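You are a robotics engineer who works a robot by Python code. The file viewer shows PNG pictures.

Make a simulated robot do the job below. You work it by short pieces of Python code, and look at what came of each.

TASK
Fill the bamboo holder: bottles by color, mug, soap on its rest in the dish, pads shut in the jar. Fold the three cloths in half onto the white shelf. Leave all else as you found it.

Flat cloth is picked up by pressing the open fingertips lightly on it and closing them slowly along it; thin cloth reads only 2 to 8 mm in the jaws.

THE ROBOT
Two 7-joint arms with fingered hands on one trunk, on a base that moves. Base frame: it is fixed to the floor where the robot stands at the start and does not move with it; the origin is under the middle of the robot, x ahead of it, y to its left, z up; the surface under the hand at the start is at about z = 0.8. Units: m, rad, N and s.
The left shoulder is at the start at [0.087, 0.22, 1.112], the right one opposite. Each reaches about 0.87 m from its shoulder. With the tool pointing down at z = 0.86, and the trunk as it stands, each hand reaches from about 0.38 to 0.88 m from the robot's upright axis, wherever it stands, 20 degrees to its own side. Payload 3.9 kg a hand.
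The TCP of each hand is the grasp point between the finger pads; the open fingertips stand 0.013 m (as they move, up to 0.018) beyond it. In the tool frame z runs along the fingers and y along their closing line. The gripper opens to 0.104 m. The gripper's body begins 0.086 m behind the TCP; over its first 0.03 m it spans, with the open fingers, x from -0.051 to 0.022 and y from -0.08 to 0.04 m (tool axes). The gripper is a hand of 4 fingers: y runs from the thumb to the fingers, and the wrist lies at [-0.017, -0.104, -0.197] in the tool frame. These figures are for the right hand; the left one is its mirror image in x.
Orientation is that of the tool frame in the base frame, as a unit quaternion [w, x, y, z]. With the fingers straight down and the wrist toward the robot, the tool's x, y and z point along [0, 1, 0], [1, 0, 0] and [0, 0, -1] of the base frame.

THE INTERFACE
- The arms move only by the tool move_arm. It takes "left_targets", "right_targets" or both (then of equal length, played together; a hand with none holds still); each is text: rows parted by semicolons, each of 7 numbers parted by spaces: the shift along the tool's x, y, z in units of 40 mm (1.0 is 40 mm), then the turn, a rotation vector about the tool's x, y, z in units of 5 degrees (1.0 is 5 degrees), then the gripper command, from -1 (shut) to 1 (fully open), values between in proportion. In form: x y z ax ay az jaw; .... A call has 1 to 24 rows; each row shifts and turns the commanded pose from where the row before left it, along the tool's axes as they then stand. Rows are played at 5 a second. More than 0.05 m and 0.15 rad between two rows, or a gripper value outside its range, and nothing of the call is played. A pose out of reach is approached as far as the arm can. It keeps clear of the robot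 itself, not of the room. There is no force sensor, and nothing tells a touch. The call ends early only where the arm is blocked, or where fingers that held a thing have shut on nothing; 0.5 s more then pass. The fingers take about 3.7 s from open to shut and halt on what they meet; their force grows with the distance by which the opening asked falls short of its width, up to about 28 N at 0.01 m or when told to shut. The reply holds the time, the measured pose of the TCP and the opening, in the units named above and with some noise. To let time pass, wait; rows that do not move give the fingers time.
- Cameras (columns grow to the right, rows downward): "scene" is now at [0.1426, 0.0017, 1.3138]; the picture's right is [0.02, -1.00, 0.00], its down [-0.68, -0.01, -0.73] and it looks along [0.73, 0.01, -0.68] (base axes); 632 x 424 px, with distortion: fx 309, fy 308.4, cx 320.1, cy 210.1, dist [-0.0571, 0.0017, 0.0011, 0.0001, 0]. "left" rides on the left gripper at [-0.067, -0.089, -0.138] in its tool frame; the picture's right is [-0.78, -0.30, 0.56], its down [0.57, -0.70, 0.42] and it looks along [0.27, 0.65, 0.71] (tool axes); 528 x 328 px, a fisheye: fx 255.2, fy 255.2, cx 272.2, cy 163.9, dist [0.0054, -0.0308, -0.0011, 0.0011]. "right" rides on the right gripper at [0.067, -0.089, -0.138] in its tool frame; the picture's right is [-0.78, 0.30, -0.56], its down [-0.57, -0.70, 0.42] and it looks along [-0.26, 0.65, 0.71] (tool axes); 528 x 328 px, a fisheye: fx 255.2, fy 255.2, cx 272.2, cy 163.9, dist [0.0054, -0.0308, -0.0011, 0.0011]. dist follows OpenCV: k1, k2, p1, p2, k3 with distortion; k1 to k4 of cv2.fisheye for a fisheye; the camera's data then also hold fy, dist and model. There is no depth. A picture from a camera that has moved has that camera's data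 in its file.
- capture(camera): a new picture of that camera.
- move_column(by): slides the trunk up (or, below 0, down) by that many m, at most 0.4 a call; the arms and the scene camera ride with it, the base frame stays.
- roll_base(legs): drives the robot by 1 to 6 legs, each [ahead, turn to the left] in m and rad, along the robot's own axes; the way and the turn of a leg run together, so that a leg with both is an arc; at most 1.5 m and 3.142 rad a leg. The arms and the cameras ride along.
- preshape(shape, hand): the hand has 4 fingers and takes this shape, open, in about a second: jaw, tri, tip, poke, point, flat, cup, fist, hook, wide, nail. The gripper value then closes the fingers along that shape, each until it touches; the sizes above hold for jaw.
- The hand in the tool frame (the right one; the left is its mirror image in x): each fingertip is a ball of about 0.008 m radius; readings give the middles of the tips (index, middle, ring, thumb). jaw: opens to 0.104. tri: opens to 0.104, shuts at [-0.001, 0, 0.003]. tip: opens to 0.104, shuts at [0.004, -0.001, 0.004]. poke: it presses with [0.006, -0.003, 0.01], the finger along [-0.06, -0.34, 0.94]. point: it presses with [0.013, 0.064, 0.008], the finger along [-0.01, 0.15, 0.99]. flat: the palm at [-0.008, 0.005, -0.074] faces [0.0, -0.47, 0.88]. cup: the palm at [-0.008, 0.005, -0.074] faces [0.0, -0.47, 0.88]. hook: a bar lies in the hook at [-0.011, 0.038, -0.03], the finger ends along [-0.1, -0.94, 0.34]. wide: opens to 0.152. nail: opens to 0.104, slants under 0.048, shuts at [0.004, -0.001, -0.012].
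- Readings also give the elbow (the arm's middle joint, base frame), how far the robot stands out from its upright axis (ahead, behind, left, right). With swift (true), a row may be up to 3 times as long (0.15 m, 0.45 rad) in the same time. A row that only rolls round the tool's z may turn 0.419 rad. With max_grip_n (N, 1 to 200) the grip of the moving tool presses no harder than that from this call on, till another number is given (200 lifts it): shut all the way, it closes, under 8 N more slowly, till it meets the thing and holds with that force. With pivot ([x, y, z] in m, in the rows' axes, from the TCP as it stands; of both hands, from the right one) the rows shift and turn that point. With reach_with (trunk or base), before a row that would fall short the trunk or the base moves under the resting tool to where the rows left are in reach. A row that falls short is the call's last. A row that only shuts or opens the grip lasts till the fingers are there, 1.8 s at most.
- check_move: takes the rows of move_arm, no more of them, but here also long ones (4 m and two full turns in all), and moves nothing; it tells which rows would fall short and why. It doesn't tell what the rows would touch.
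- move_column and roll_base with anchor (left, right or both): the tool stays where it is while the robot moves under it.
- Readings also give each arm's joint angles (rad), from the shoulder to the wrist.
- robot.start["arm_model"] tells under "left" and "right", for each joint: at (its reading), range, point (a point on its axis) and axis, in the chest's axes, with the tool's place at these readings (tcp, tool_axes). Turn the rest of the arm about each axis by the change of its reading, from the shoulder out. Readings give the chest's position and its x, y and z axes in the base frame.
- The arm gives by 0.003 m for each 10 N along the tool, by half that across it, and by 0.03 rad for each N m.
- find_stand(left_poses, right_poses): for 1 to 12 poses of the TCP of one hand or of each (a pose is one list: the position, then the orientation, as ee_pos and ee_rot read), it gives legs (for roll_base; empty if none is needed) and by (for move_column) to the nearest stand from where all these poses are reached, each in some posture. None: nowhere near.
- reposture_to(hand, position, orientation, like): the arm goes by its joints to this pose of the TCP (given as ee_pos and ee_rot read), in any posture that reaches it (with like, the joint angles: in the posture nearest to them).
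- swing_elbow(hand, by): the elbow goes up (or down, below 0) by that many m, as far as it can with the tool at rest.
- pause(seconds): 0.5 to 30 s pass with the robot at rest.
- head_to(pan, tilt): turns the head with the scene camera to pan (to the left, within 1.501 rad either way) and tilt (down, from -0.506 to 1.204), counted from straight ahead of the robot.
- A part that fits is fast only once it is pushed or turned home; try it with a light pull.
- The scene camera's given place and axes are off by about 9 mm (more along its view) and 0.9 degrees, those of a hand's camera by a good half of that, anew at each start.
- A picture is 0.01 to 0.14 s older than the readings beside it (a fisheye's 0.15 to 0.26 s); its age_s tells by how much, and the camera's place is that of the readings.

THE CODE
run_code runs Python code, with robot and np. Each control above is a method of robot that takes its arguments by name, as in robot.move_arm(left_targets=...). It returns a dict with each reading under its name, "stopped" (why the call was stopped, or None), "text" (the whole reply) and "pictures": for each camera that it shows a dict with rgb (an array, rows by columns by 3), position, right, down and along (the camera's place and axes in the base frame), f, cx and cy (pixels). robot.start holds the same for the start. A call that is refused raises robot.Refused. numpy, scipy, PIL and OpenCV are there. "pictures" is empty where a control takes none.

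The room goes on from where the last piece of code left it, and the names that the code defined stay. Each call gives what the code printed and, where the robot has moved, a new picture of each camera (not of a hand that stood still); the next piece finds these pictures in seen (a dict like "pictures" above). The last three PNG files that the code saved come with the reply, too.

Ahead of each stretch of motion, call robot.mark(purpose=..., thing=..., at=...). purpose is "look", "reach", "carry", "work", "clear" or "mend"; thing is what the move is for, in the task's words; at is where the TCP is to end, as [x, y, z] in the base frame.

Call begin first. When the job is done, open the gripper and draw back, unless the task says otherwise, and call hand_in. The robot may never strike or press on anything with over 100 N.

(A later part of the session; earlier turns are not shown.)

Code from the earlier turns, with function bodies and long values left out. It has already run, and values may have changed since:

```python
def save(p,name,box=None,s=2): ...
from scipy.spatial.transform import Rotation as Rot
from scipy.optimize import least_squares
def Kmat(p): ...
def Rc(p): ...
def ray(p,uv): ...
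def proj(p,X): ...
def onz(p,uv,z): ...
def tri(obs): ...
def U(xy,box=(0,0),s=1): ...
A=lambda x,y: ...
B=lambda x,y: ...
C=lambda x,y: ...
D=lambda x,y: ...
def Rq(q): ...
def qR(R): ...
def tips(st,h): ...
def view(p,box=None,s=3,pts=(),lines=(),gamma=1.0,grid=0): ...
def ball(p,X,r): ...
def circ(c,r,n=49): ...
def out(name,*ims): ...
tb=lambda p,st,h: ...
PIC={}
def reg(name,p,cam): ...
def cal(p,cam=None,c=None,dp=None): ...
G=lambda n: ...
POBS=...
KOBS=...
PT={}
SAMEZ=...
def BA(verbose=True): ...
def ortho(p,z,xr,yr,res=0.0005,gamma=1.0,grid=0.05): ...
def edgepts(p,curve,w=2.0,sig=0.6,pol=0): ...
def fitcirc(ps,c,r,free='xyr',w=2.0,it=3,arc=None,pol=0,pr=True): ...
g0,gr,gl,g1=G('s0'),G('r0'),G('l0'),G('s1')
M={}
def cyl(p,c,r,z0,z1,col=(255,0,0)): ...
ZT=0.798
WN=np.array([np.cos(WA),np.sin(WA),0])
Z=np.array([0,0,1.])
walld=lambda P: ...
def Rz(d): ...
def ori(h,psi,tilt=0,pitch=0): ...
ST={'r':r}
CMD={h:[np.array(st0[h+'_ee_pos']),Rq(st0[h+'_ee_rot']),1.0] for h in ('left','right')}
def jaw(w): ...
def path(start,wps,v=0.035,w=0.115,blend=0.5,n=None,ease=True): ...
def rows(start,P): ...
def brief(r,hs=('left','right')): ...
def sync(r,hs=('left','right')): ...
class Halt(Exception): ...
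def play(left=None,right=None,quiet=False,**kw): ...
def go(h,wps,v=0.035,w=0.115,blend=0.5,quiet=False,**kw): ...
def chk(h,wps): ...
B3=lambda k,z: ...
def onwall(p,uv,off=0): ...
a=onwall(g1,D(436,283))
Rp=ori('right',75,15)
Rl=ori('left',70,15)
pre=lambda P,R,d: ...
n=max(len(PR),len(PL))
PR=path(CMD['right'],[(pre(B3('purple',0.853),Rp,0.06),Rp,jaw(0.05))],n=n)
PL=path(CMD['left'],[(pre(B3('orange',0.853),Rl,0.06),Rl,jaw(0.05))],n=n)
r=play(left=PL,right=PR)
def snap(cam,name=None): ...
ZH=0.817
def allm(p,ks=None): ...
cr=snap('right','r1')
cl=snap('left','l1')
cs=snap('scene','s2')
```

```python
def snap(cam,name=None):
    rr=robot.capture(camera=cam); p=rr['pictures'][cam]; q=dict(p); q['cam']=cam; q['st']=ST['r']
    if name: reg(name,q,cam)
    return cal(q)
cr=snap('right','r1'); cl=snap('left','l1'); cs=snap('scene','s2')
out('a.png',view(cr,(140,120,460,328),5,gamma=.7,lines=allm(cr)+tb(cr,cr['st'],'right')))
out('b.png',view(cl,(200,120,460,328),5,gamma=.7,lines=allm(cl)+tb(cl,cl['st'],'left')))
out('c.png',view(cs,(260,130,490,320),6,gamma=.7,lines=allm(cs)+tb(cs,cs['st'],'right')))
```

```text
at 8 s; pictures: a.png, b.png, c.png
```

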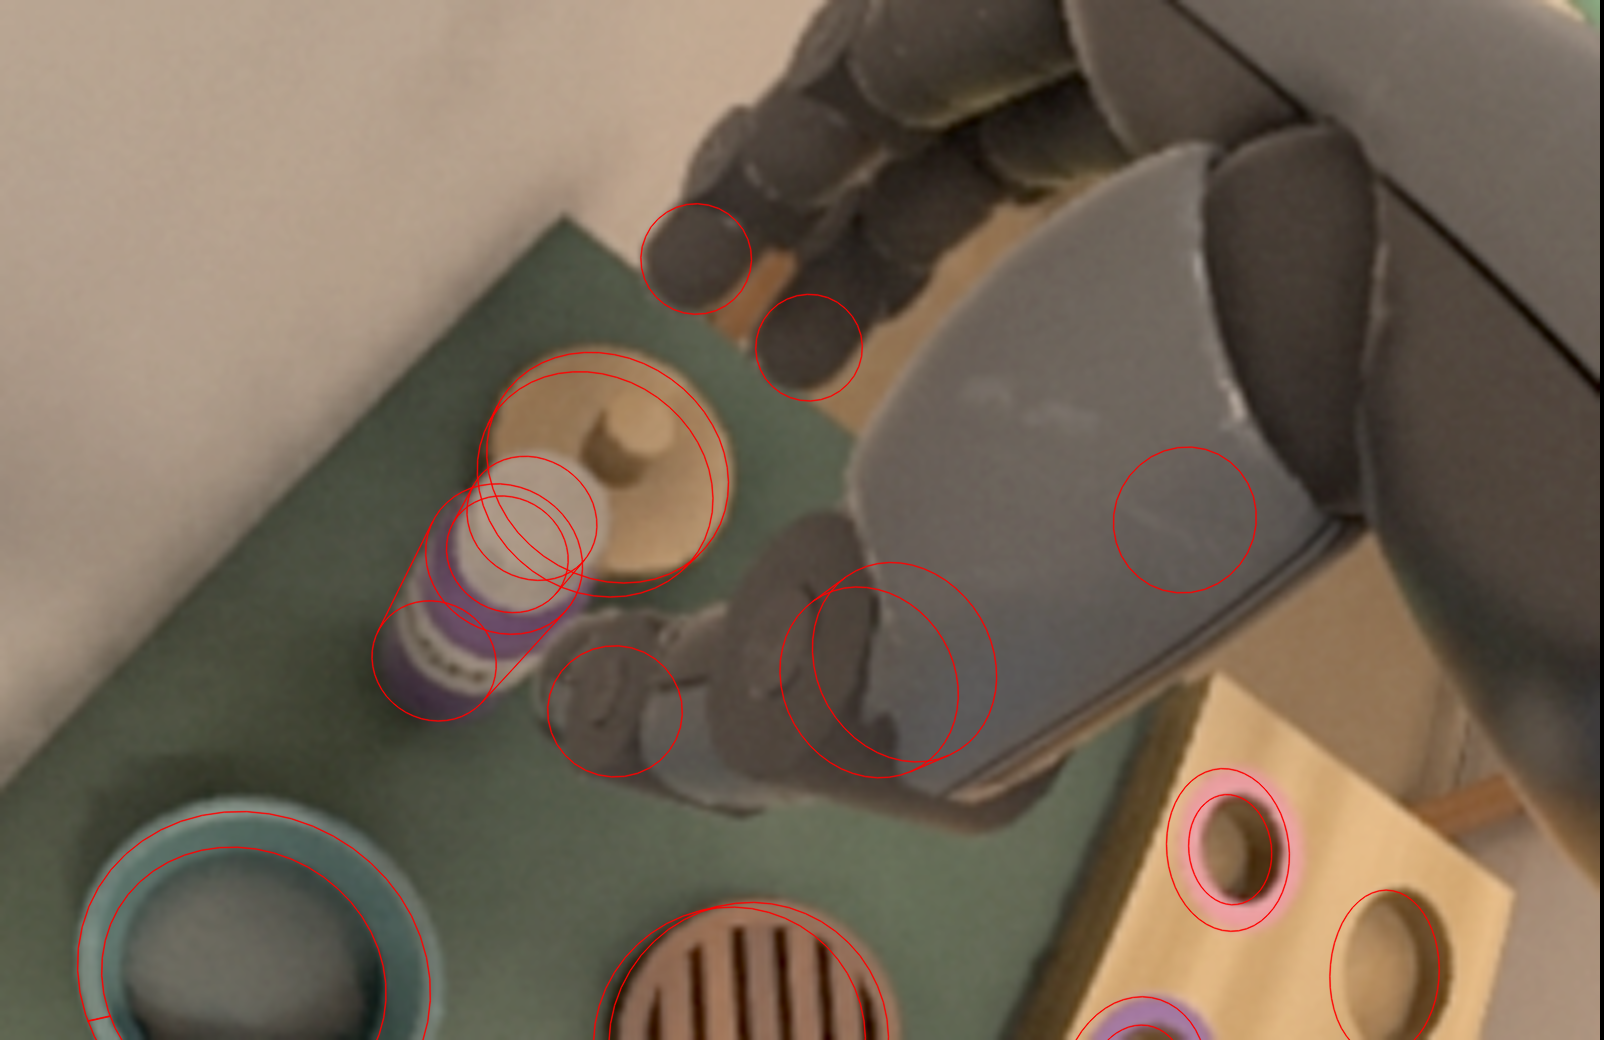

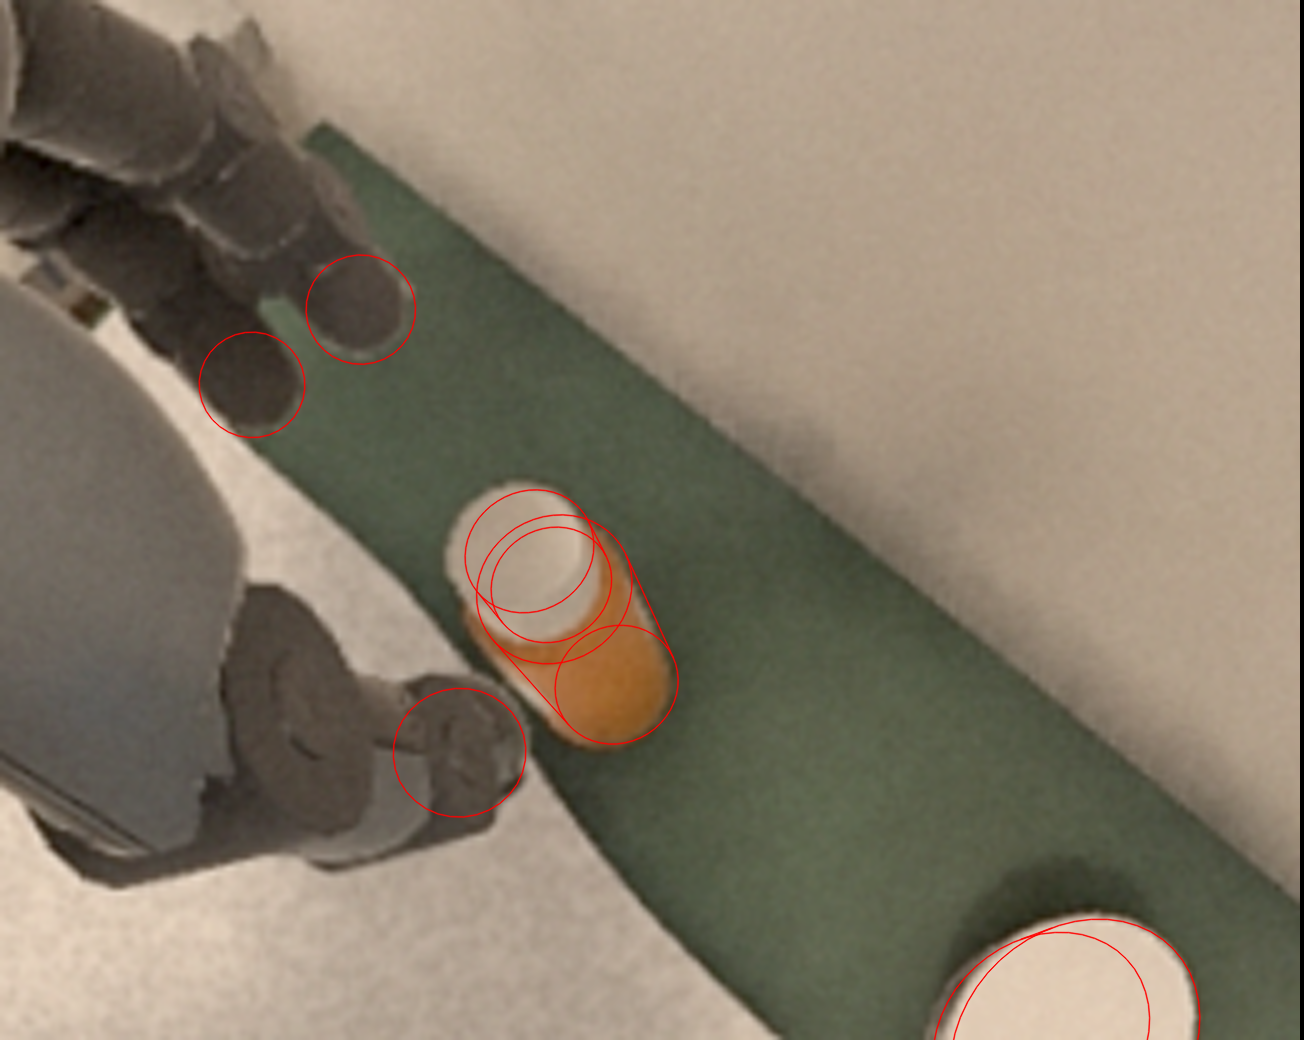

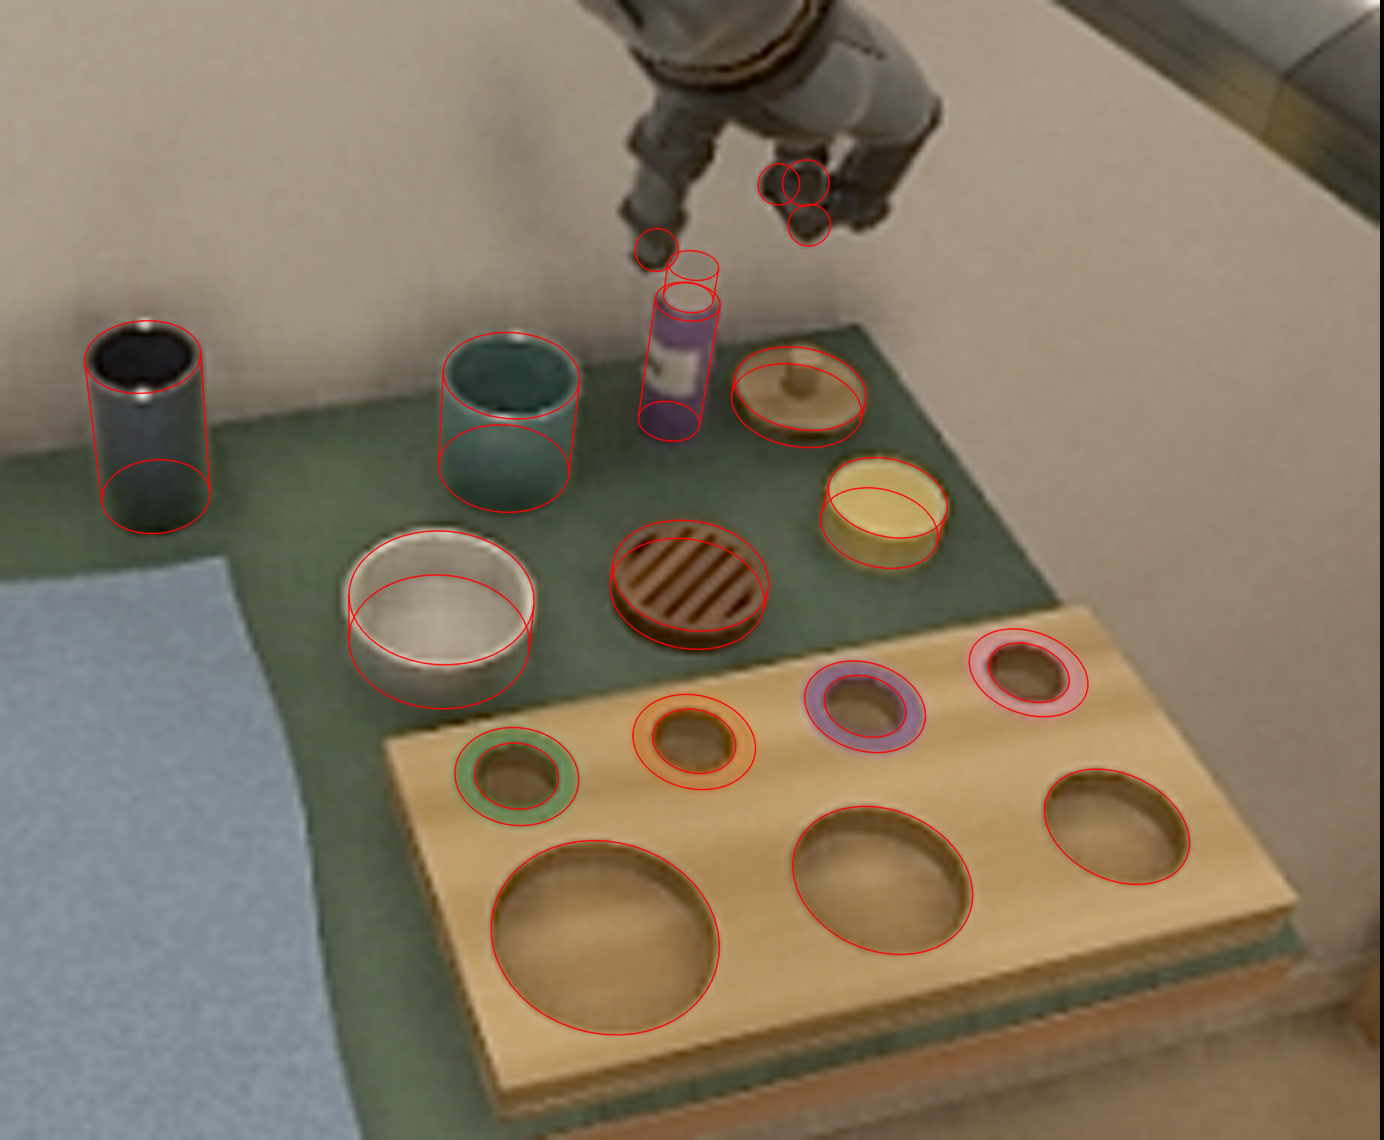

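```python
def addc(key,name,c,r,w=1.5):
    p=cal(PIC[name]); x=fitcirc([p],c,r,'xyr',w=w); POBS.setdefault(key,[]).append((name,proj(p,x[:3]))); return x
for k in ['h green','h orange','h purple','h pink']: addc(k,'s2',M[k+' o'][:3],0.021)
for k in ['h big','h mid']:
    POBS[k]=[]
    for n in ['s0','r0','s2']: addc(k,n,M[k][:3],M[k][3],2)
for n in ['s0','s2']: addc('h small',n,M['h small'][:3],0.0238)
addc('h small','r1',onz(cr,U((1394,968),(140,120),5),ZH),0.0238)
addc('h pink','r1',onz(cr,U((1238,848),(140,120),5),ZH),0.021)
xp=addc('purple top','r1',onz(cr,U((541,515),(140,120),5),0.880),0.0105)
xo=fitcirc([cl],onz(cl,U((513,546),(200,120),5),0.880),0.0105)
POBS['orange top']=[('l0',U((273,321),(90,260),6)),('l1',proj(cl,xo[:3]))]; SAMEZ[3].append('orange top'); SAMEZ[1].append('h small')
POBS['lid knob'].append(('r1',U((640,421),(140,120),5)))
POBS['table FR']=[('r1',U((565,214),(140,120),5)),('s2',U((859,324),(260,130),6)),('s0',A(622,185))]
POBS['holder FR']=[('r1',U((1214,671),(140,120),5)),('s2',U((1085,603),(260,130),6)),('s0',A(803,452))]
POBS['holder NR']=[('r1',U((1515,893),(140,120),5)),('s2',U((1299,900),(260,130),6)),('s0',A(971,736))]
SAMEZ[1]+=['holder FR','holder NR']
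t1=tips(ST['r'],'right'); t2=tips(ST['r'],'left')
KOBS=[k for k in KOBS if not (k[0] in ('r0','l0') and k[3]==3)]
KOBS+=[('r1',t1[0],U((696,258),(140,120),5),0.7),('r1',t1[1],U((806,341),(140,120),5),0.7),('l1',t2[0],U((357,303),(200,120),5),0.7),('l1',t2[1],U((250,383),(200,120),5),0.7),
 ('s2',t1[3],U((653,250),(260,130),6),2),('s2',t1[1],U((806,220),(260,130),6),2)]
BA()
```

```text
[ 0.5165 -0.1332  0.8175  0.0208] med res 0.01 n 67
[ 0.5218 -0.1972  0.8167  0.0212] med res 0.03 n 52
[ 0.5282 -0.2613  0.8168  0.0209] med res 0.02 n 66
[ 0.5338 -0.3257  0.8169  0.021 ] med res 0.01 n 35
[ 0.4513 -0.1472  0.8173  0.0356] med res 0.02 n 73
[ 0.4509 -0.1485  0.8173  0.0357] med res 0.01 n 73
[ 0.4514 -0.1469  0.8173  0.0355] med res 0.01 n 73
[ 0.4576 -0.2414  0.8172  0.0288] med res 0.02 n 73
[ 0.4571 -0.2425  0.8172  0.0288] med res 0.02 n 73
[ 0.4574 -0.2408  0.8172  0.0287] med res 0.01 n 73
[ 0.4652 -0.3277  0.8165  0.0238] med res 0.01 n 73
[ 0.465  -0.3271  0.8165  0.0237] med res 0.02 n 73
[ 0.4608 -0.3307  0.817   0.0241] med res 0.01 n 63
[ 0.5302 -0.3291  0.817   0.0214] med res 0.02 n 73
[ 0.7075 -0.2462  0.88    0.0103] med res 0.24 n 71
[0.6264 0.5634 0.88   0.0105] med res 0.24 n 66
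cost 18.619394448204964 {'scene': array([ 0.0027, -0.0003, -0.0026,  0.0017,  0.0124,  0.0008]), 'right': array([-0.0035,  0.0018,  0.0062, -0.0008, -0.0041,  0.0053]), 'left': array([-0.0007, -0.003 ,  0.0066,  0.0065,  0.0028,  0.    ])} {'s0': array([-0.    ,  0.    , -0.    , -0.    ,  0.0001,  0.0001]), 'r0': array([ 0.0007,  0.0006,  0.0003,  0.0004, -0.0008, -0.0012]), 'l0': array([ 0.0005,  0.0006, -0.0005, -0.0014, -0.0002, -0.0007]), 's1': array([-0.    ,  0.    ,  0.    ,  0.0001,  0.0001,  0.    ]), 'r1': array([-0.0011,  0.0002, -0.0012,  0.0006, -0.0008,  0.0003]), 'l1': array([-0.0001,  0.    , -0.    ,  0.    ,  0.0001,  0.    ]), 's2': array([ 0.    , -0.0001,  0.    , -0.0002, -0.    , -0.0002])}
purple top [ 0.7059 -0.2434  0.8814] [('s0', [0.1, -0.3]), ('r0', [0.3, -0.0]), ('l0', [-0.1, 0.2]), ('r1', [0.0, 0.1])]
pink top [0.6864 0.0652 0.8816] [('s0', [0.1, 0.0]), ('l0', [-0.4, 0.2]), ('s1', [0.3, 0.6])]
green top [0.6734 0.1853 0.8815] [('s0', [-0.1, -0.2]), ('l0', [0.1, 0.0])]
jar rim [ 0.6873 -0.1668  0.8498] [('s0', [-0.2, 0.0]), ('r0', [0.1, -0.0]), ('l0', [0.1, 0.1])]
mug rim [ 0.6913 -0.025   0.8732] [('s0', [-0.0, 0.1]), ('r0', [-0.1, 0.4]), ('l0', [0.2, -0.1]), ('s1', [0.0, -0.8])]
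dish rim [ 0.5985 -0.1227  0.8201] [('s0', [-0.6, 0.6]), ('r0', [0.3, -0.2]), ('l0', [0.3, -0.1])]
rest top [ 0.603  -0.2214  0.8147] [('s0', [0.2, 0.2]), ('r0', [-0.0, -0.2])]
soap top [ 0.6245 -0.3062  0.8232] [('s0', [0.1, 0.0]), ('r0', [-0.0, -0.1])]
lid knob [ 0.7095 -0.3021  0.8259] [('s0', [0.2, -0.0]), ('l0', [-0.0, -0.0]), ('r1', [-0.1, 0.1])]
h green [ 0.5148 -0.1333  0.8205] [('s0', [0.0, -0.0]), ('r0', [-0.0, 0.0]), ('s2', [0.0, -0.0])]
h orange [ 0.52   -0.1967  0.8206] [('s0', [-0.0, 0.4]), ('r0', [0.0, -0.1]), ('s2', [0.0, -0.2])]
h purple [ 0.5258 -0.2605  0.8205] [('s0', [0.1, -0.1]), ('r0', [-0.1, -0.0]), ('s2', [0.1, 0.0])]
h pink [ 0.5314 -0.3242  0.8206] [('s0', [0.1, -0.2]), ('r0', [-0.1, 0.1]), ('s2', [-0.1, 0.0]), ('r1', [-0.0, -0.1])]
h big [ 0.4498 -0.1467  0.8204] [('s0', [0.0, -0.0]), ('r0', [-0.0, 0.0]), ('s2', [-0.0, 0.0])]
h mid [ 0.4558 -0.2404  0.8204] [('s0', [0.0, 0.0]), ('r0', [-0.1, -0.1]), ('s2', [0.1, -0.0])]
holder FL [ 0.5367 -0.0929  0.8204] [('s0', [-0.1, -0.3]), ('r0', [-0.0, 0.2])]
holder NL [ 0.4026 -0.104   0.8204] [('s0', [-0.2, -0.2]), ('r0', [0.0, 0.2])]
blue FR [ 0.651  -0.0488  0.8034] [('s0', [0.1, -0.4]), ('r0', [-0.1, 0.0]), ('l0', [0.0, -0.1]), ('s1', [-0.2, 0.2])]
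blue FL [0.6336 0.1988 0.8035] [('s0', [0.1, 0.2]), ('l0', [0.0, -0.1]), ('s1', [-0.2, -0.0])]
blue NR [ 0.4006 -0.0632  0.8033] [('s0', [0.4, 0.1]), ('r0', [-0.2, -0.2])]
grey FR [0.6281 0.2139 0.8034] [('s0', [-0.3, -0.2]), ('l0', [-0.3, 0.0]), ('s1', [0.3, 0.8])]
grey FL [0.6096 0.4606 0.8035] [('s0', [0.2, 0.3]), ('l0', [0.4, -0.1]), ('s1', [-0.4, -0.9])]
h small [ 0.463  -0.3257  0.8204] [('s0', [-0.0, 0.0]), ('s2', [0.0, -0.0]), ('r1', [-0.0, 0.0])]
orange top [0.6262 0.5615 0.8815] [('l0', [-0.0, -0.0]), ('l1', [-0.0, 0.0])]
table FR [ 0.7629 -0.3522  0.7965] [('r1', [0.0, -0.0]), ('s2', [0.2, 0.0]), ('s0', [-0.2, -0.0])]
holder FR [ 0.5606 -0.3607  0.8201] [('r1', [0.4, -0.1]), ('s2', [-0.1, 0.1]), ('s0', [-0.3, -0.3])]
holder NR [ 0.4248 -0.372   0.8207] [('r1', [-0.5, 0.0]), ('s2', [-0.0, 0.0]), ('s0', [0.2, 0.2])]
at 8 s; pictures: none, as the robot has not moved
```

```python
ZT=0.800; ZH=0.8204; ZB=0.8815
M0=dict(M)
g0,gr,gl,g2=G('s0'),G('r0'),G('l0'),G('s2')
for k,r_ in [('h green',.0141),('h orange',.0141),('h purple',.0141),('h pink',.0141),('h big',.0355),('h mid',.0286),('h small',.0237)]:
    M[k]=np.r_[PT[k],r_]
    if k+' o' in M: M[k+' o']=np.r_[PT[k],0.021]
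for k in ['purple','pink','green','orange']: M[k]=np.r_[PT[k+' top'],0.0103]
M['jar']=fitcirc([g0,gr,gl,g2],PT['jar rim'],0.0243,'xyzr',w=1.0)
M['mug']=fitcirc([g0,gr,gl,g2],PT['mug rim'],0.0195,'xyzr',w=1.0)
M['dish']=fitcirc([g0,gr,gl,g2],PT['dish rim']+[0,0,.003],0.035,'xyzr',w=1.0)
M['rest']=fitcirc([g0,gr,g2],[0.6065,-0.2222,0.811],0.0295,'xyzr',w=1.5)
M['soap']=fitcirc([g0,gr,g2],[0.629,-0.309,0.818],0.023,'xyzr',w=1.5)
M['lid']=fitcirc([g0,gr,gl,g2],[0.709,-0.3015,0.81],0.028,'xyzr',w=1.5)
M['pads']=fitcirc([g0,gl,g2],[0.641,0.443,0.837],0.0217,'xyzr',w=1.5)
cr=cal(PIC['r1']); xp=fitcirc([cr],onz(cr,U((541,515),(140,120),5),0.8822),0.0103)
def gp(xy,z,R,h='right',off=(-0.001,0,0.0035)):
    o=np.array(off,float)*[1 if h=='right' else -1,1,1]; return np.array([xy[0],xy[1],z])-R@o
Pg=gp(xp,0.852,Rp); print(Pg)
robot.mark(purpose="reach",thing="purple bottle",at=Pg.tolist())
go('right',[(Pg,Rp,jaw(0.042))],v=0.02)
r=play(right=[(Pg,Rp,-1.0)],max_grip_n=10)
print(r['right_fingertips'])
cr=snap('right'); cs=snap('scene')
out('a.png',view(cr,(180,120,380,328),5,gamma=.7,lines=allm(cr)+tb(cr,cr['st'],'right')),view(cs,(330,130,430,230),6,gamma=.7))
```

```text
[ 0.688  -0.1676  0.8501  0.0244] med res 0.21 n 292
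[ 0.6923 -0.0243  0.8737  0.0196] med res 0.24 n 288
[ 0.5976 -0.1229  0.8244  0.0352] med res 0.24 n 292
[ 0.6066 -0.2222  0.811   0.0296] med res 0.00 n 167
[ 0.6295 -0.3092  0.8176  0.0232] med res 0.02 n 219
[ 0.7084 -0.3015  0.8098  0.0279] med res 0.24 n 270
[0.6407 0.442  0.8383 0.0216] med res 0.23 n 216
[ 0.7069 -0.2439  0.8822  0.0103] med res 0.25 n 72
[ 0.707  -0.2439  0.8556]
t 9.5 stopped None
 right [0.7069, -0.2438, 0.8559] err mm [-0.1  0.1  0.3] deg [-0.1  0.1 -0.1] w 0.0429 q [ 1.1   0.83 -0.88  1.27 -2.53  1.58 -1.3 ] elb [ 0.33 -0.37  1.05]
t 11.2 stopped None
 right [0.7067, -0.2443, 0.8559] err mm [-0.3 -0.4  0.3] deg [-0.1  0.   0.1] w 0.0192 q [ 1.1   0.83 -0.88  1.27 -2.53  1.58 -1.3 ] elb [ 0.33 -0.37  1.05]
[[0.0087, 0.0136, 0.004], [-0.0103, 0.0162, 0.0049], [-0.0296, -0.0076, -0.058], [-0.0002, -0.0202, 0.0033]]
at 11 s; pictures: scene, right, a.png
```

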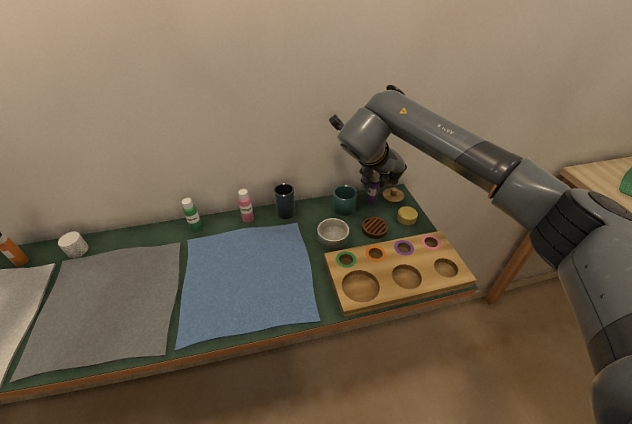

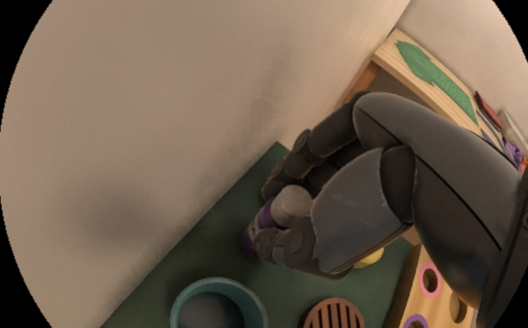

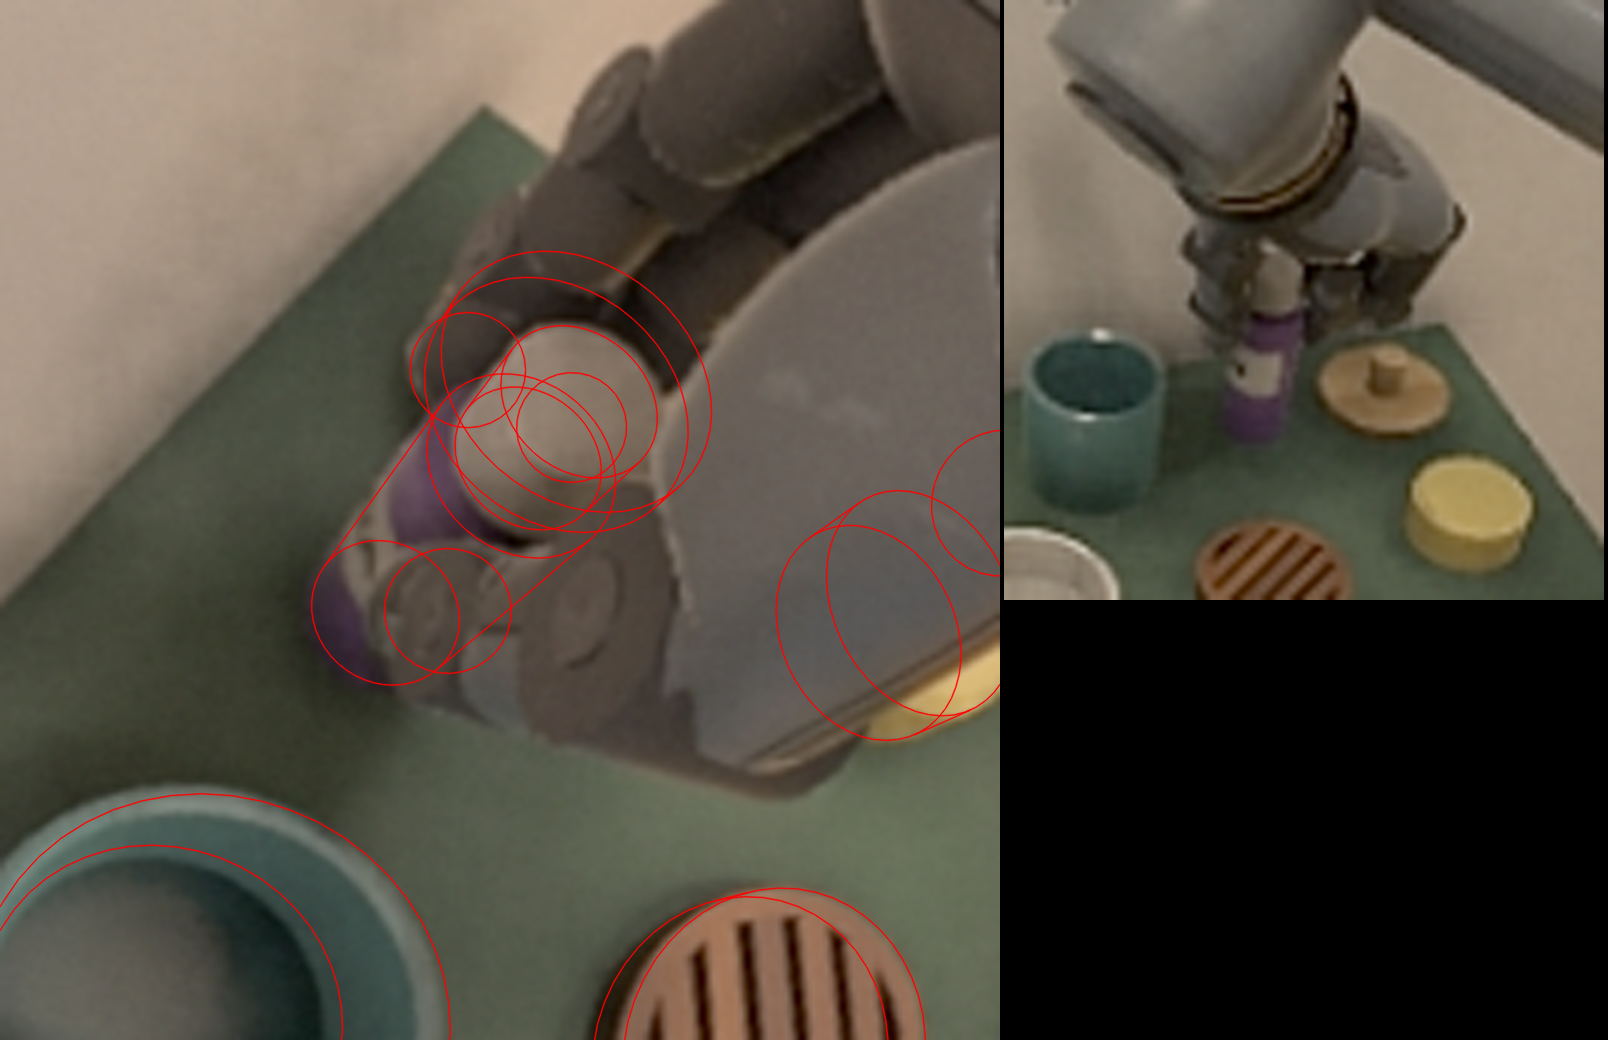

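```python
HELD={}
def hold(h,c,zb):
    p,R=CMD[h][0],CMD[h][1]
    HELD[h]={'b':R.T@(np.array([c[0],c[1],zb])-p),'a':R.T@Z}
def tcp_for(h,P,R):
    # rotate R so that the held axis is vertical, and put the held bottom at P
    a=R@HELD[h]['a']; ax=np.cross(a,Z); s=np.linalg.norm(ax)
    R2=Rot.from_rotvec(ax/max(s,1e-9)*np.arcsin(min(1,s))).as_matrix()@R
    return np.array(P)-R2@HELD[h]['b'],R2
def cyl2(p,b,a,r,h0,h1,col=(255,0,0)):
    a=a/np.linalg.norm(a); d=p['position']-b; d=d-a*(d@a); D_=np.linalg.norm(d); e1=d/D_; e2=np.cross(a,e1)
    t=np.linspace(0,2*np.pi,49)[:,None]; ring=r*(np.cos(t)*e1+np.sin(t)*e2)
    L=[(b+a*h0+ring,col),(b+a*h1+ring,col)]
    be=np.arccos(min(1,r/D_))
    for s in (1,-1):
        q=b+r*(np.cos(be)*e1+s*np.sin(be)*e2); L.append((np.linspace(q+a*h0,q+a*h1,12),col))
    return L
def heldw(h,st=None):
    st=st or ST['r']; p=np.array(st[h+'_ee_pos']); R=Rq(st[h+'_ee_rot']); return p+R@HELD[h]['b'],R@HELD[h]['a']
def botl(p,b,a): return cyl2(p,b,a,0.013,0,0.062,(0,255,0))+cyl2(p,b,a,0.0103,0.064,0.0815,(0,255,0))
def holes(): return [circ(M[k][:3],M[k][3]) for k in M if k.startswith('h ')]
def around(p,X,w,h=None):
    u=proj(p,X); h=h or w; H,W=p['rgb'].shape[:2]
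    x0=int(np.clip(u[0]-w,0,W-2*w)); y0=int(np.clip(u[1]-h,0,H-2*h)); return (x0,y0,x0+2*w,y0+2*h)
hold('right',xp,ZT)
Ph,Rh=tcp_for('right',B3('h purple',ZH+0.005),ori('right',60,15))
robot.mark(purpose="carry",thing="purple bottle",at=(Ph-[0,0,0.016]).tolist())
p0=CMD['right'][0]
r=go('right',[(p0+[-0.005,0,0.045],None,None,0.7),(Ph+[0.01,0,0.025],Rh,None),(Ph,Rh,None,0.5)],v=0.03)
cr=snap('right'); cs=snap('scene'); b,a=heldw('right'); print(r['right_fingertips'])
out('a.png',view(cr,around(cr,b+a*0.03,60),7,gamma=.7,lines=botl(cr,b,a)+holes()),view(cs,around(cs,b+a*0.03,30,35),12,gamma=.7,lines=botl(cs,b,a)+holes()))
out('b.png',view(cr,around(cr,b+a*0.03,60),7,gamma=.7),view(cs,around(cs,b+a*0.03,30,35),12,gamma=.7))
```

```text
t 13.8 stopped None
 right [0.5252, -0.2612, 0.8814] err mm [-0.6 -0.7  0.4] deg [ 0.1  0.1 -0. ] w 0.0181 q [ 0.78  1.41 -0.73  2.12 -2.29  1.54 -1.22] elb [ 0.2  -0.49  1.1 ]
[[0.0087, 0.0136, 0.004], [-0.0103, 0.0162, 0.0049], [-0.0293, -0.0049, -0.0654], [-0.0002, -0.0202, 0.0033]]
at 14 s; pictures: scene, right, a.png, b.png
```

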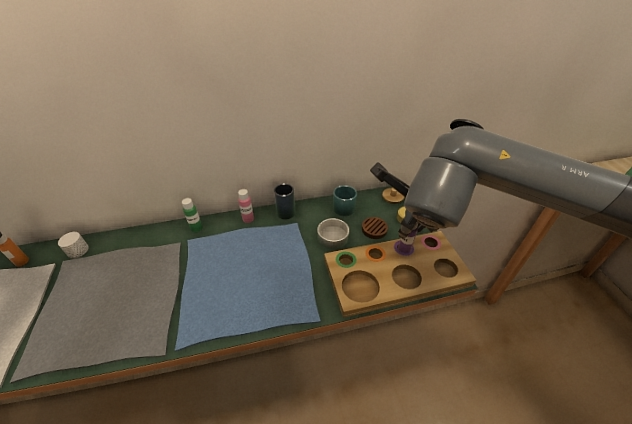

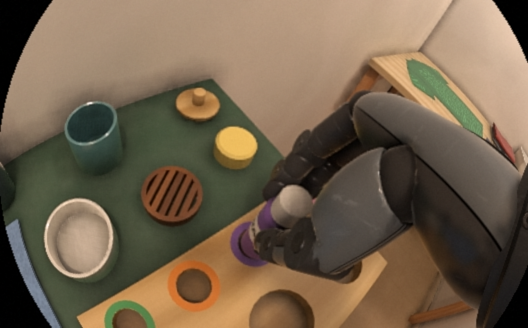

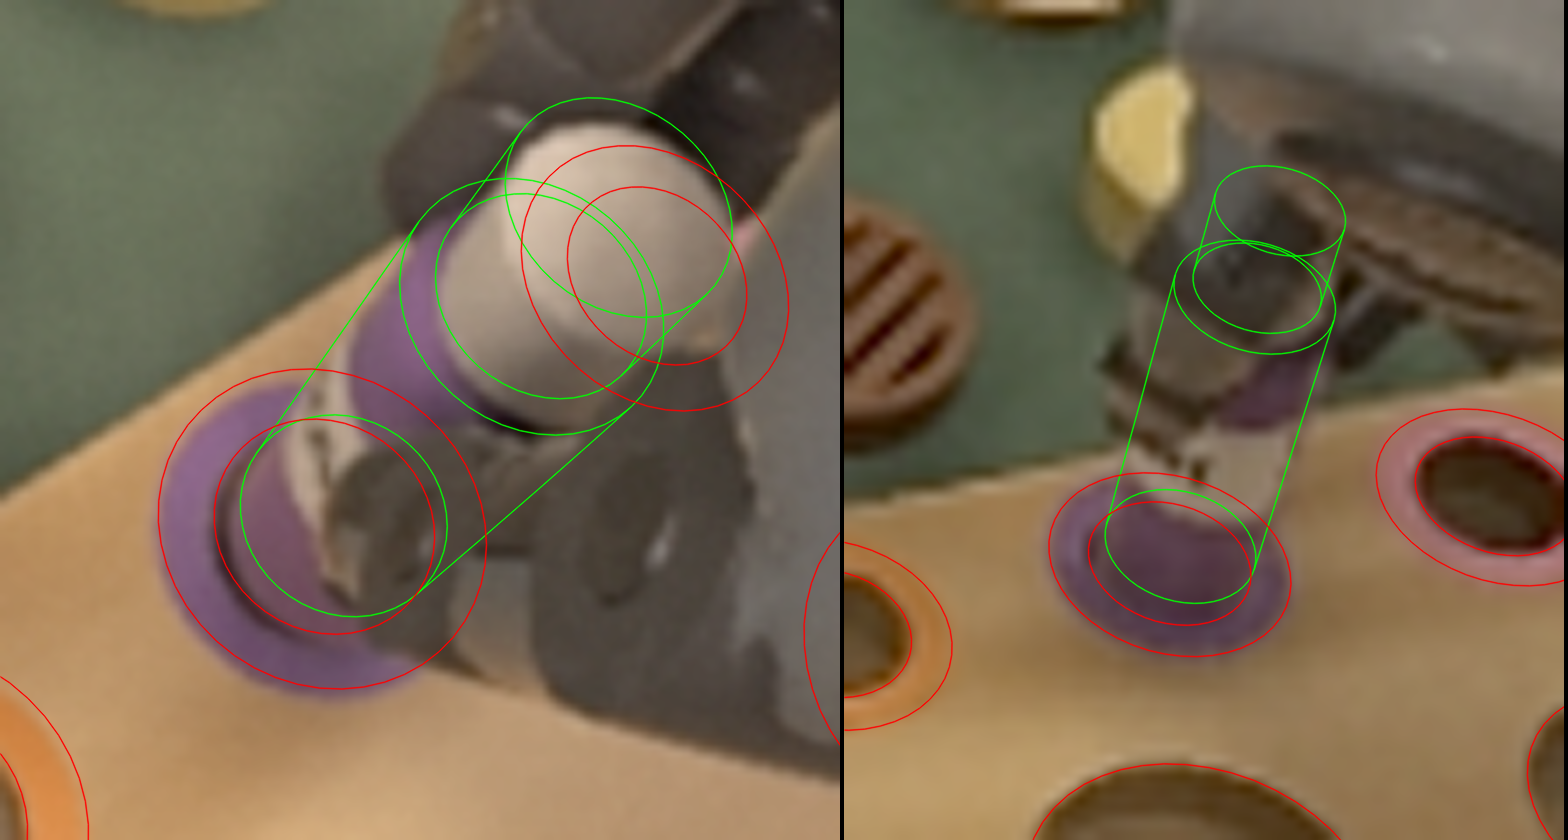

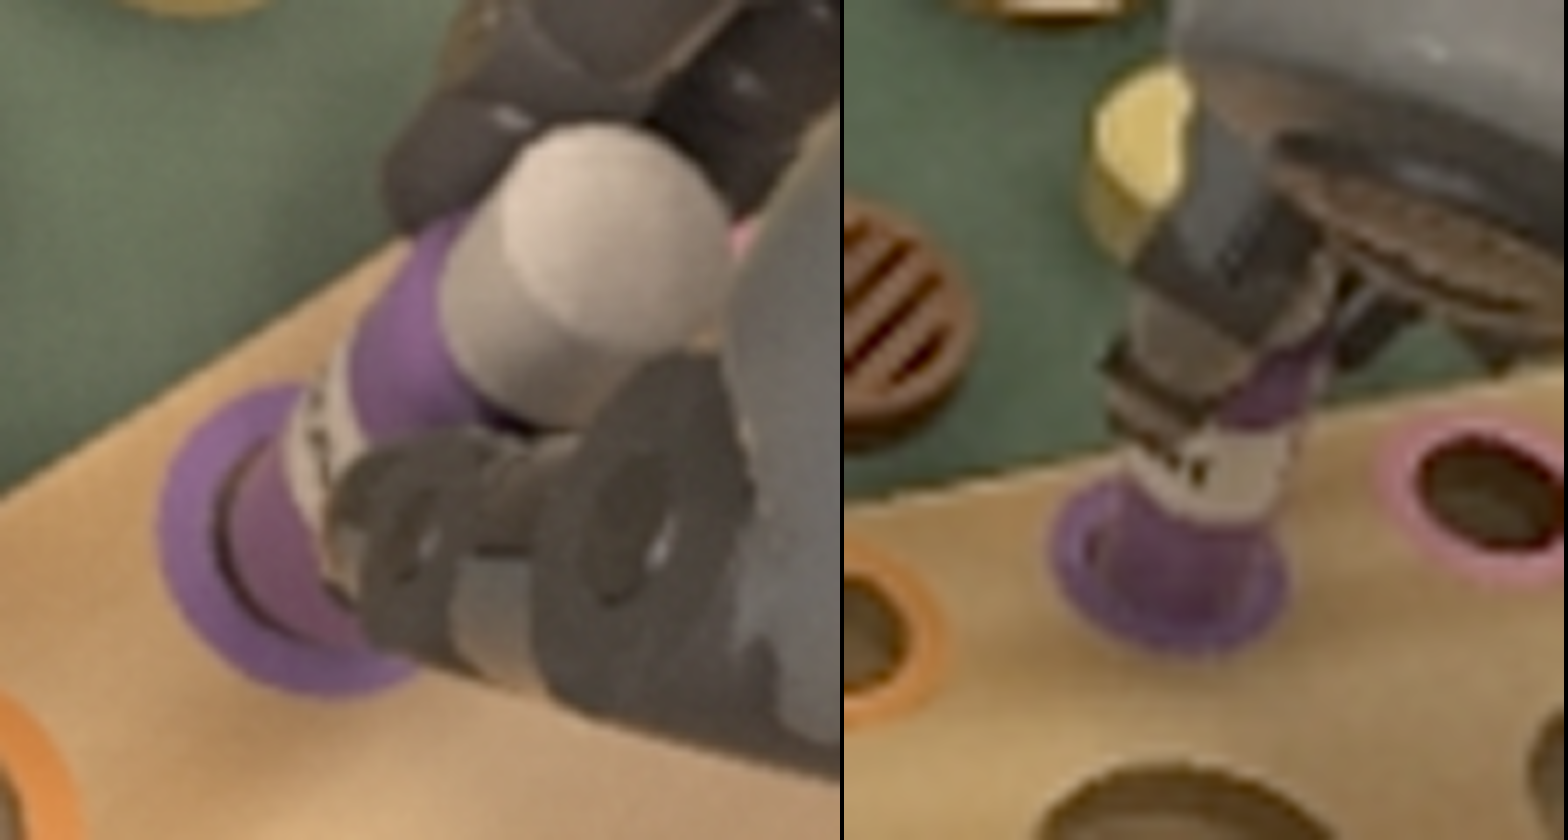

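```python
from scipy.spatial import cKDTree
def curvedist(uv,e):
    T=cKDTree(uv); _,i=T.query(e); t=np.gradient(uv,axis=0)[i]; t/=np.linalg.norm(t,axis=1)[:,None]+1e-12
    d=e-uv[i]; return d[:,0]*t[:,1]-d[:,1]*t[:,0]
def fitm(fn,x0,prior,w=(2.5,1.5,1.2),ming=8,pr=True):
    """fn(x)-> list of (pic, curve3D[,pol])"""
    x=np.array(x0,float); x0=x.copy()
    for ww in w:
        E=[]
        for c in fn(x):
            e,g=edgepts(c[0],c[1],ww,pol=c[2] if len(c)>2 else 0); E.append(e[g>ming*0.25])
        def f(y): return np.concatenate([curvedist(proj(c[0],c[1]),e)/0.3 for c,e in zip(fn(y),E) if len(e)]+[(y-x0)/prior*3])
        s=least_squares(f,x,loss='cauchy',f_scale=1.2,x_scale=prior); x=s.x
    if pr: print('fit mm',np.round(x*1000,1),'med res px %.2f'%(np.median(abs(s.fun))*0.3),[len(e) for e in E])
    return x
def arc(p,b,a,r,h,d0,d1,n=30):
    a=a/np.linalg.norm(a); d=p['position']-b; d=d-a*(d@a); e1=d/np.linalg.norm(d); e2=np.cross(a,e1)
    t=np.radians(np.linspace(d0,d1,n))[:,None]; return b+a*h+r*(np.cos(t)*e1+np.sin(t)*e2)
def sil(p,b,a,r,h0,h1,s,n=20):
    a=a/np.linalg.norm(a); d=p['position']-b; d=d-a*(d@a); D_=np.linalg.norm(d); e1=d/D_; e2=np.cross(a,e1); be=np.arccos(r/D_)
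    q=b+r*(np.cos(be)*e1+s*np.sin(be)*e2); return np.linspace(q+a*h0,q+a*h1,n)
def holderfit(p,ks,r=None):
    fn=lambda x:[(p,circ(M[k][:3]+x,M[k][3])) for k in ks]
    return fitm(fn,[0,0,0],np.array([.003,.003,.003]))
dH=holderfit(cr,['h orange','h orange o','h green','h green o','h purple o','h mid'])
def botfit(h,p,x0=(0,0,0,0),ps=None,hl=0.0815):
    b,a=heldw(h,p['st']); s=1 if h=='right' else -1
    def ba(x):
        b2=b+[x[0],x[1],0]; t2=b+a*hl+[x[2],x[3],0]; return b2,(t2-b2)/np.linalg.norm(t2-b2)
    def fn(x):
        b2,a2=ba(x)
        L=[(p,arc(p,b2,a2,0.0128,0.001,-70*s,35*s)),(p,sil(p,b2,a2,0.013,0.012,0.05,-s)),(p,arc(p,b2,a2,0.0103,0.081,-180*s,90*s,50))]
        if ps is not None: L+=[(ps,sil(ps,b2,a2,0.013,0.004,0.035,k)) for k in (1,-1)]
        return L
    x=fitm(fn,x0,np.full(4,.003),w=(3.5,2,1.2)); return (*ba(x),[c[1] for c in fn(x) if c[0] is p])
b2,a2,L=botfit('right',cr)
print('bottom',b2,'axis',a2,'hole',M['h purple'][:3]+dH)
out('a.png',view(cr,around(cr,b+a*0.03,60),7,gamma=.7,lines=[(l,(0,255,0)) for l in L]+[l+dH for l in holes()]),view(cs,around(cs,b+a*0.03,30,35),12,gamma=.7,lines=botl(cs,b2-dH,a2)))
```

```text
fit mm [-0.9  0.3 -2.2] med res px 0.27 [49, 49, 33, 31, 32, 32]
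fit mm [-2.   3.4 -2.   1.7] med res px 0.22 [30, 13, 47]
bottom [ 0.5231 -0.2578  0.8258] axis [ 0.0009 -0.0213  0.9998] hole [ 0.5249 -0.2602  0.8183]
at 14 s; pictures: a.png
```

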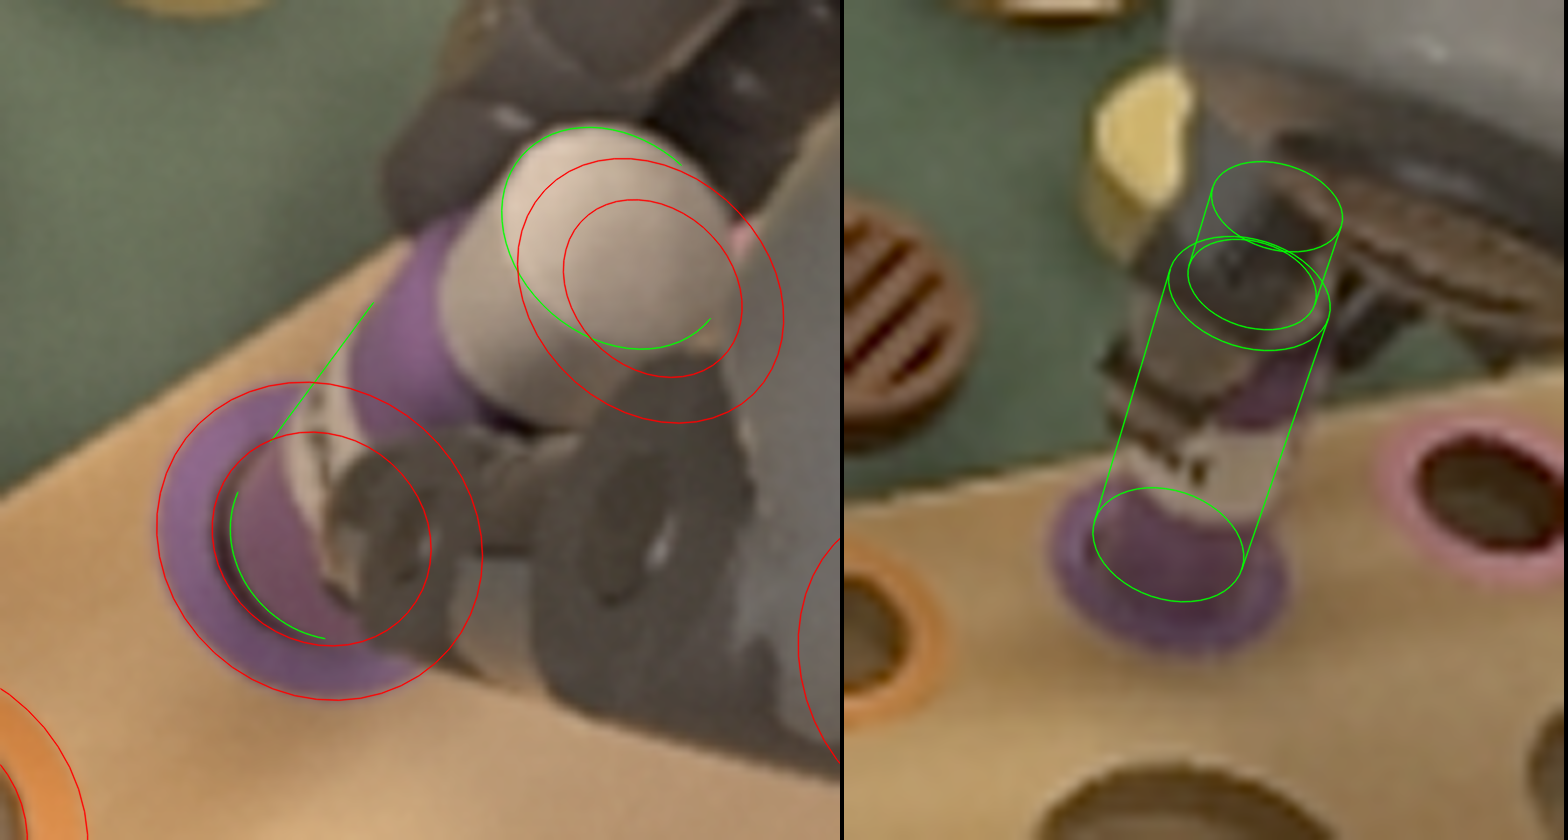

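```python
RB=0.0126
def shifted(p,d):
    q=dict(p); q['position']=p['position']-d; return q
def botfit2(h,p,ps,x0=(0,0,0,0,0),hl=0.0815,sarc=True,ssil=(1,-1),harc=(-70,35),hs=(0.004,0.035)):
    # p, ps already shifted into the holder's frame
    b,a=heldw(h,p['st']); s=1 if h=='right' else -1
    def ba(x):
        b2=b+[x[0],x[1],x[4]]; t2=b+a*hl+[x[2],x[3],x[4]]; return b2,(t2-b2)/np.linalg.norm(t2-b2)
    def fn(x):
        b2,a2=ba(x)
        L=[(p,arc(p,b2,a2,RB,0.0005,harc[0]*s,harc[1]*s)),(p,sil(p,b2,a2,RB,0.008,0.055,-s,30)),(p,arc(p,b2,a2,0.0103,0.081,-200*s,70*s,40))]
        if ps is not None:
            L+=[(ps,sil(ps,b2,a2,RB,hs[0],hs[1],k,14)) for k in ssil]
            if sarc: L+=[(ps,arc(ps,b2,a2,RB,0.0005,-60,60,14))]
        return L
    x=fitm(fn,x0,np.array([.003,.003,.003,.003,.002]),w=(2.5,1.5,1.0)); return (*ba(x),fn(x))
def avg(cam,n=4):
    ps=[snap(cam) for i in range(n)]; q=dict(ps[0]); q['rgb']=np.mean([p['rgb'] for p in ps],0).round().astype(np.uint8); return q
cs=avg('scene'); cr=avg('right')
dS=holderfit(cs,['h orange','h green','h pink','h mid','h big','h small'])
cr2=shifted(cr,dH); cs2=shifted(cs,dS)
b2,a2,L=botfit2('right',cr2,cs2,x0=(-0.001,0.0015,-0.001,0.001,0.0))
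print('bottom',b2,'axis',a2,'hole',M['h purple'][:3])
def show2(name,p,ps,c,L,extra=None):
    ex=holes() if extra is None else extra
    out(name,view(p,around(p,c,60),7,gamma=.7,lines=[(l[1],(0,255,0)) for l in L if l[0] is p]+ex),view(ps,around(ps,c,30,35),12,gamma=.7,lines=[(l[1],(0,255,0)) for l in L if l[0] is ps]+ex))
show2('a.png',cr2,cs2,b2+a2*0.03,L)
```

```text
fit mm [ 0.2  0.1 -0.2] med res px 0.06 [49, 49, 49, 49, 49, 49]
fit mm [-0.6  2.3 -0.4  0.  -0.2] med res px 0.21 [30, 21, 27, 12, 7, 1]
bottom [ 0.5245 -0.2589  0.8256] axis [ 0.0034 -0.0292  0.9996] hole [ 0.5258 -0.2605  0.8205]
at 14 s; pictures: a.png
```

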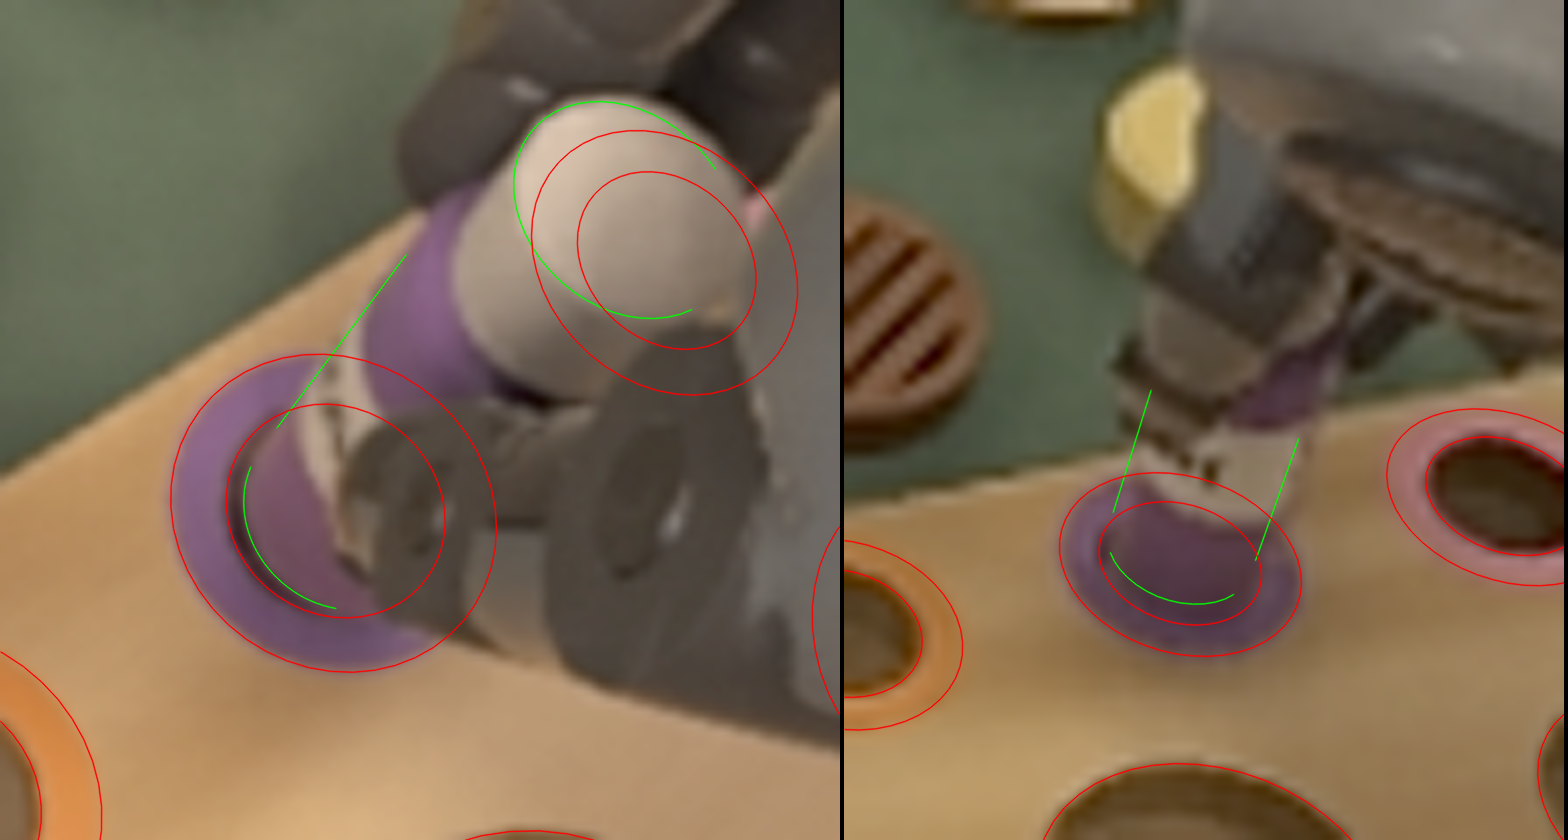

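```python
def far(p,c,r,z,d=50): return arc(p,np.array([c[0],c[1],z]),Z,r,0,180-d,180+d,30)
for k in ['h big','h mid','h small','h orange','h green']:
    fitm(lambda x:[(cs2,far(cs2,M[k],M[k][3],ZH-x[0],40 if M[k][3]>0.02 else 25))],[0.012],np.array([.01]),w=(2,1.5))
Pn=CMD['right'][0]+[0.0014,-0.001,0]
robot.mark(purpose="carry",thing="purple bottle",at=(Pn-[0,0,0.017]).tolist())
R_=CMD['right'][1]
r=play(right=[(Pn-[0,0,d],R_,-1) for d in (0.001,0.004,0.008,0.012)])
cs=avg('scene'); cr=avg('right')
out('a.png',view(cr,around(cr,b2+a2*0.02,60),7,gamma=.7),view(cs,around(cs,b2+a2*0.02,30,35),12,gamma=.7))
```

```text
fit mm [13.5] med res px 0.00 [30]
fit mm [14.] med res px 0.06 [30]
fit mm [13.7] med res px 0.02 [30]
fit mm [13.7] med res px 0.01 [30]
fit mm [12.9] med res px 0.03 [30]
t 14.9 stopped None
 right [0.5276, -0.2619, 0.8693] err mm [ 0.4 -0.4  0.3] deg [ 0.2  0.2 -0. ] w 0.0178 q [ 0.76  1.4  -0.75  2.11 -2.31  1.53 -1.22] elb [ 0.2  -0.49  1.09]
at 15 s; pictures: scene, right, a.png
```

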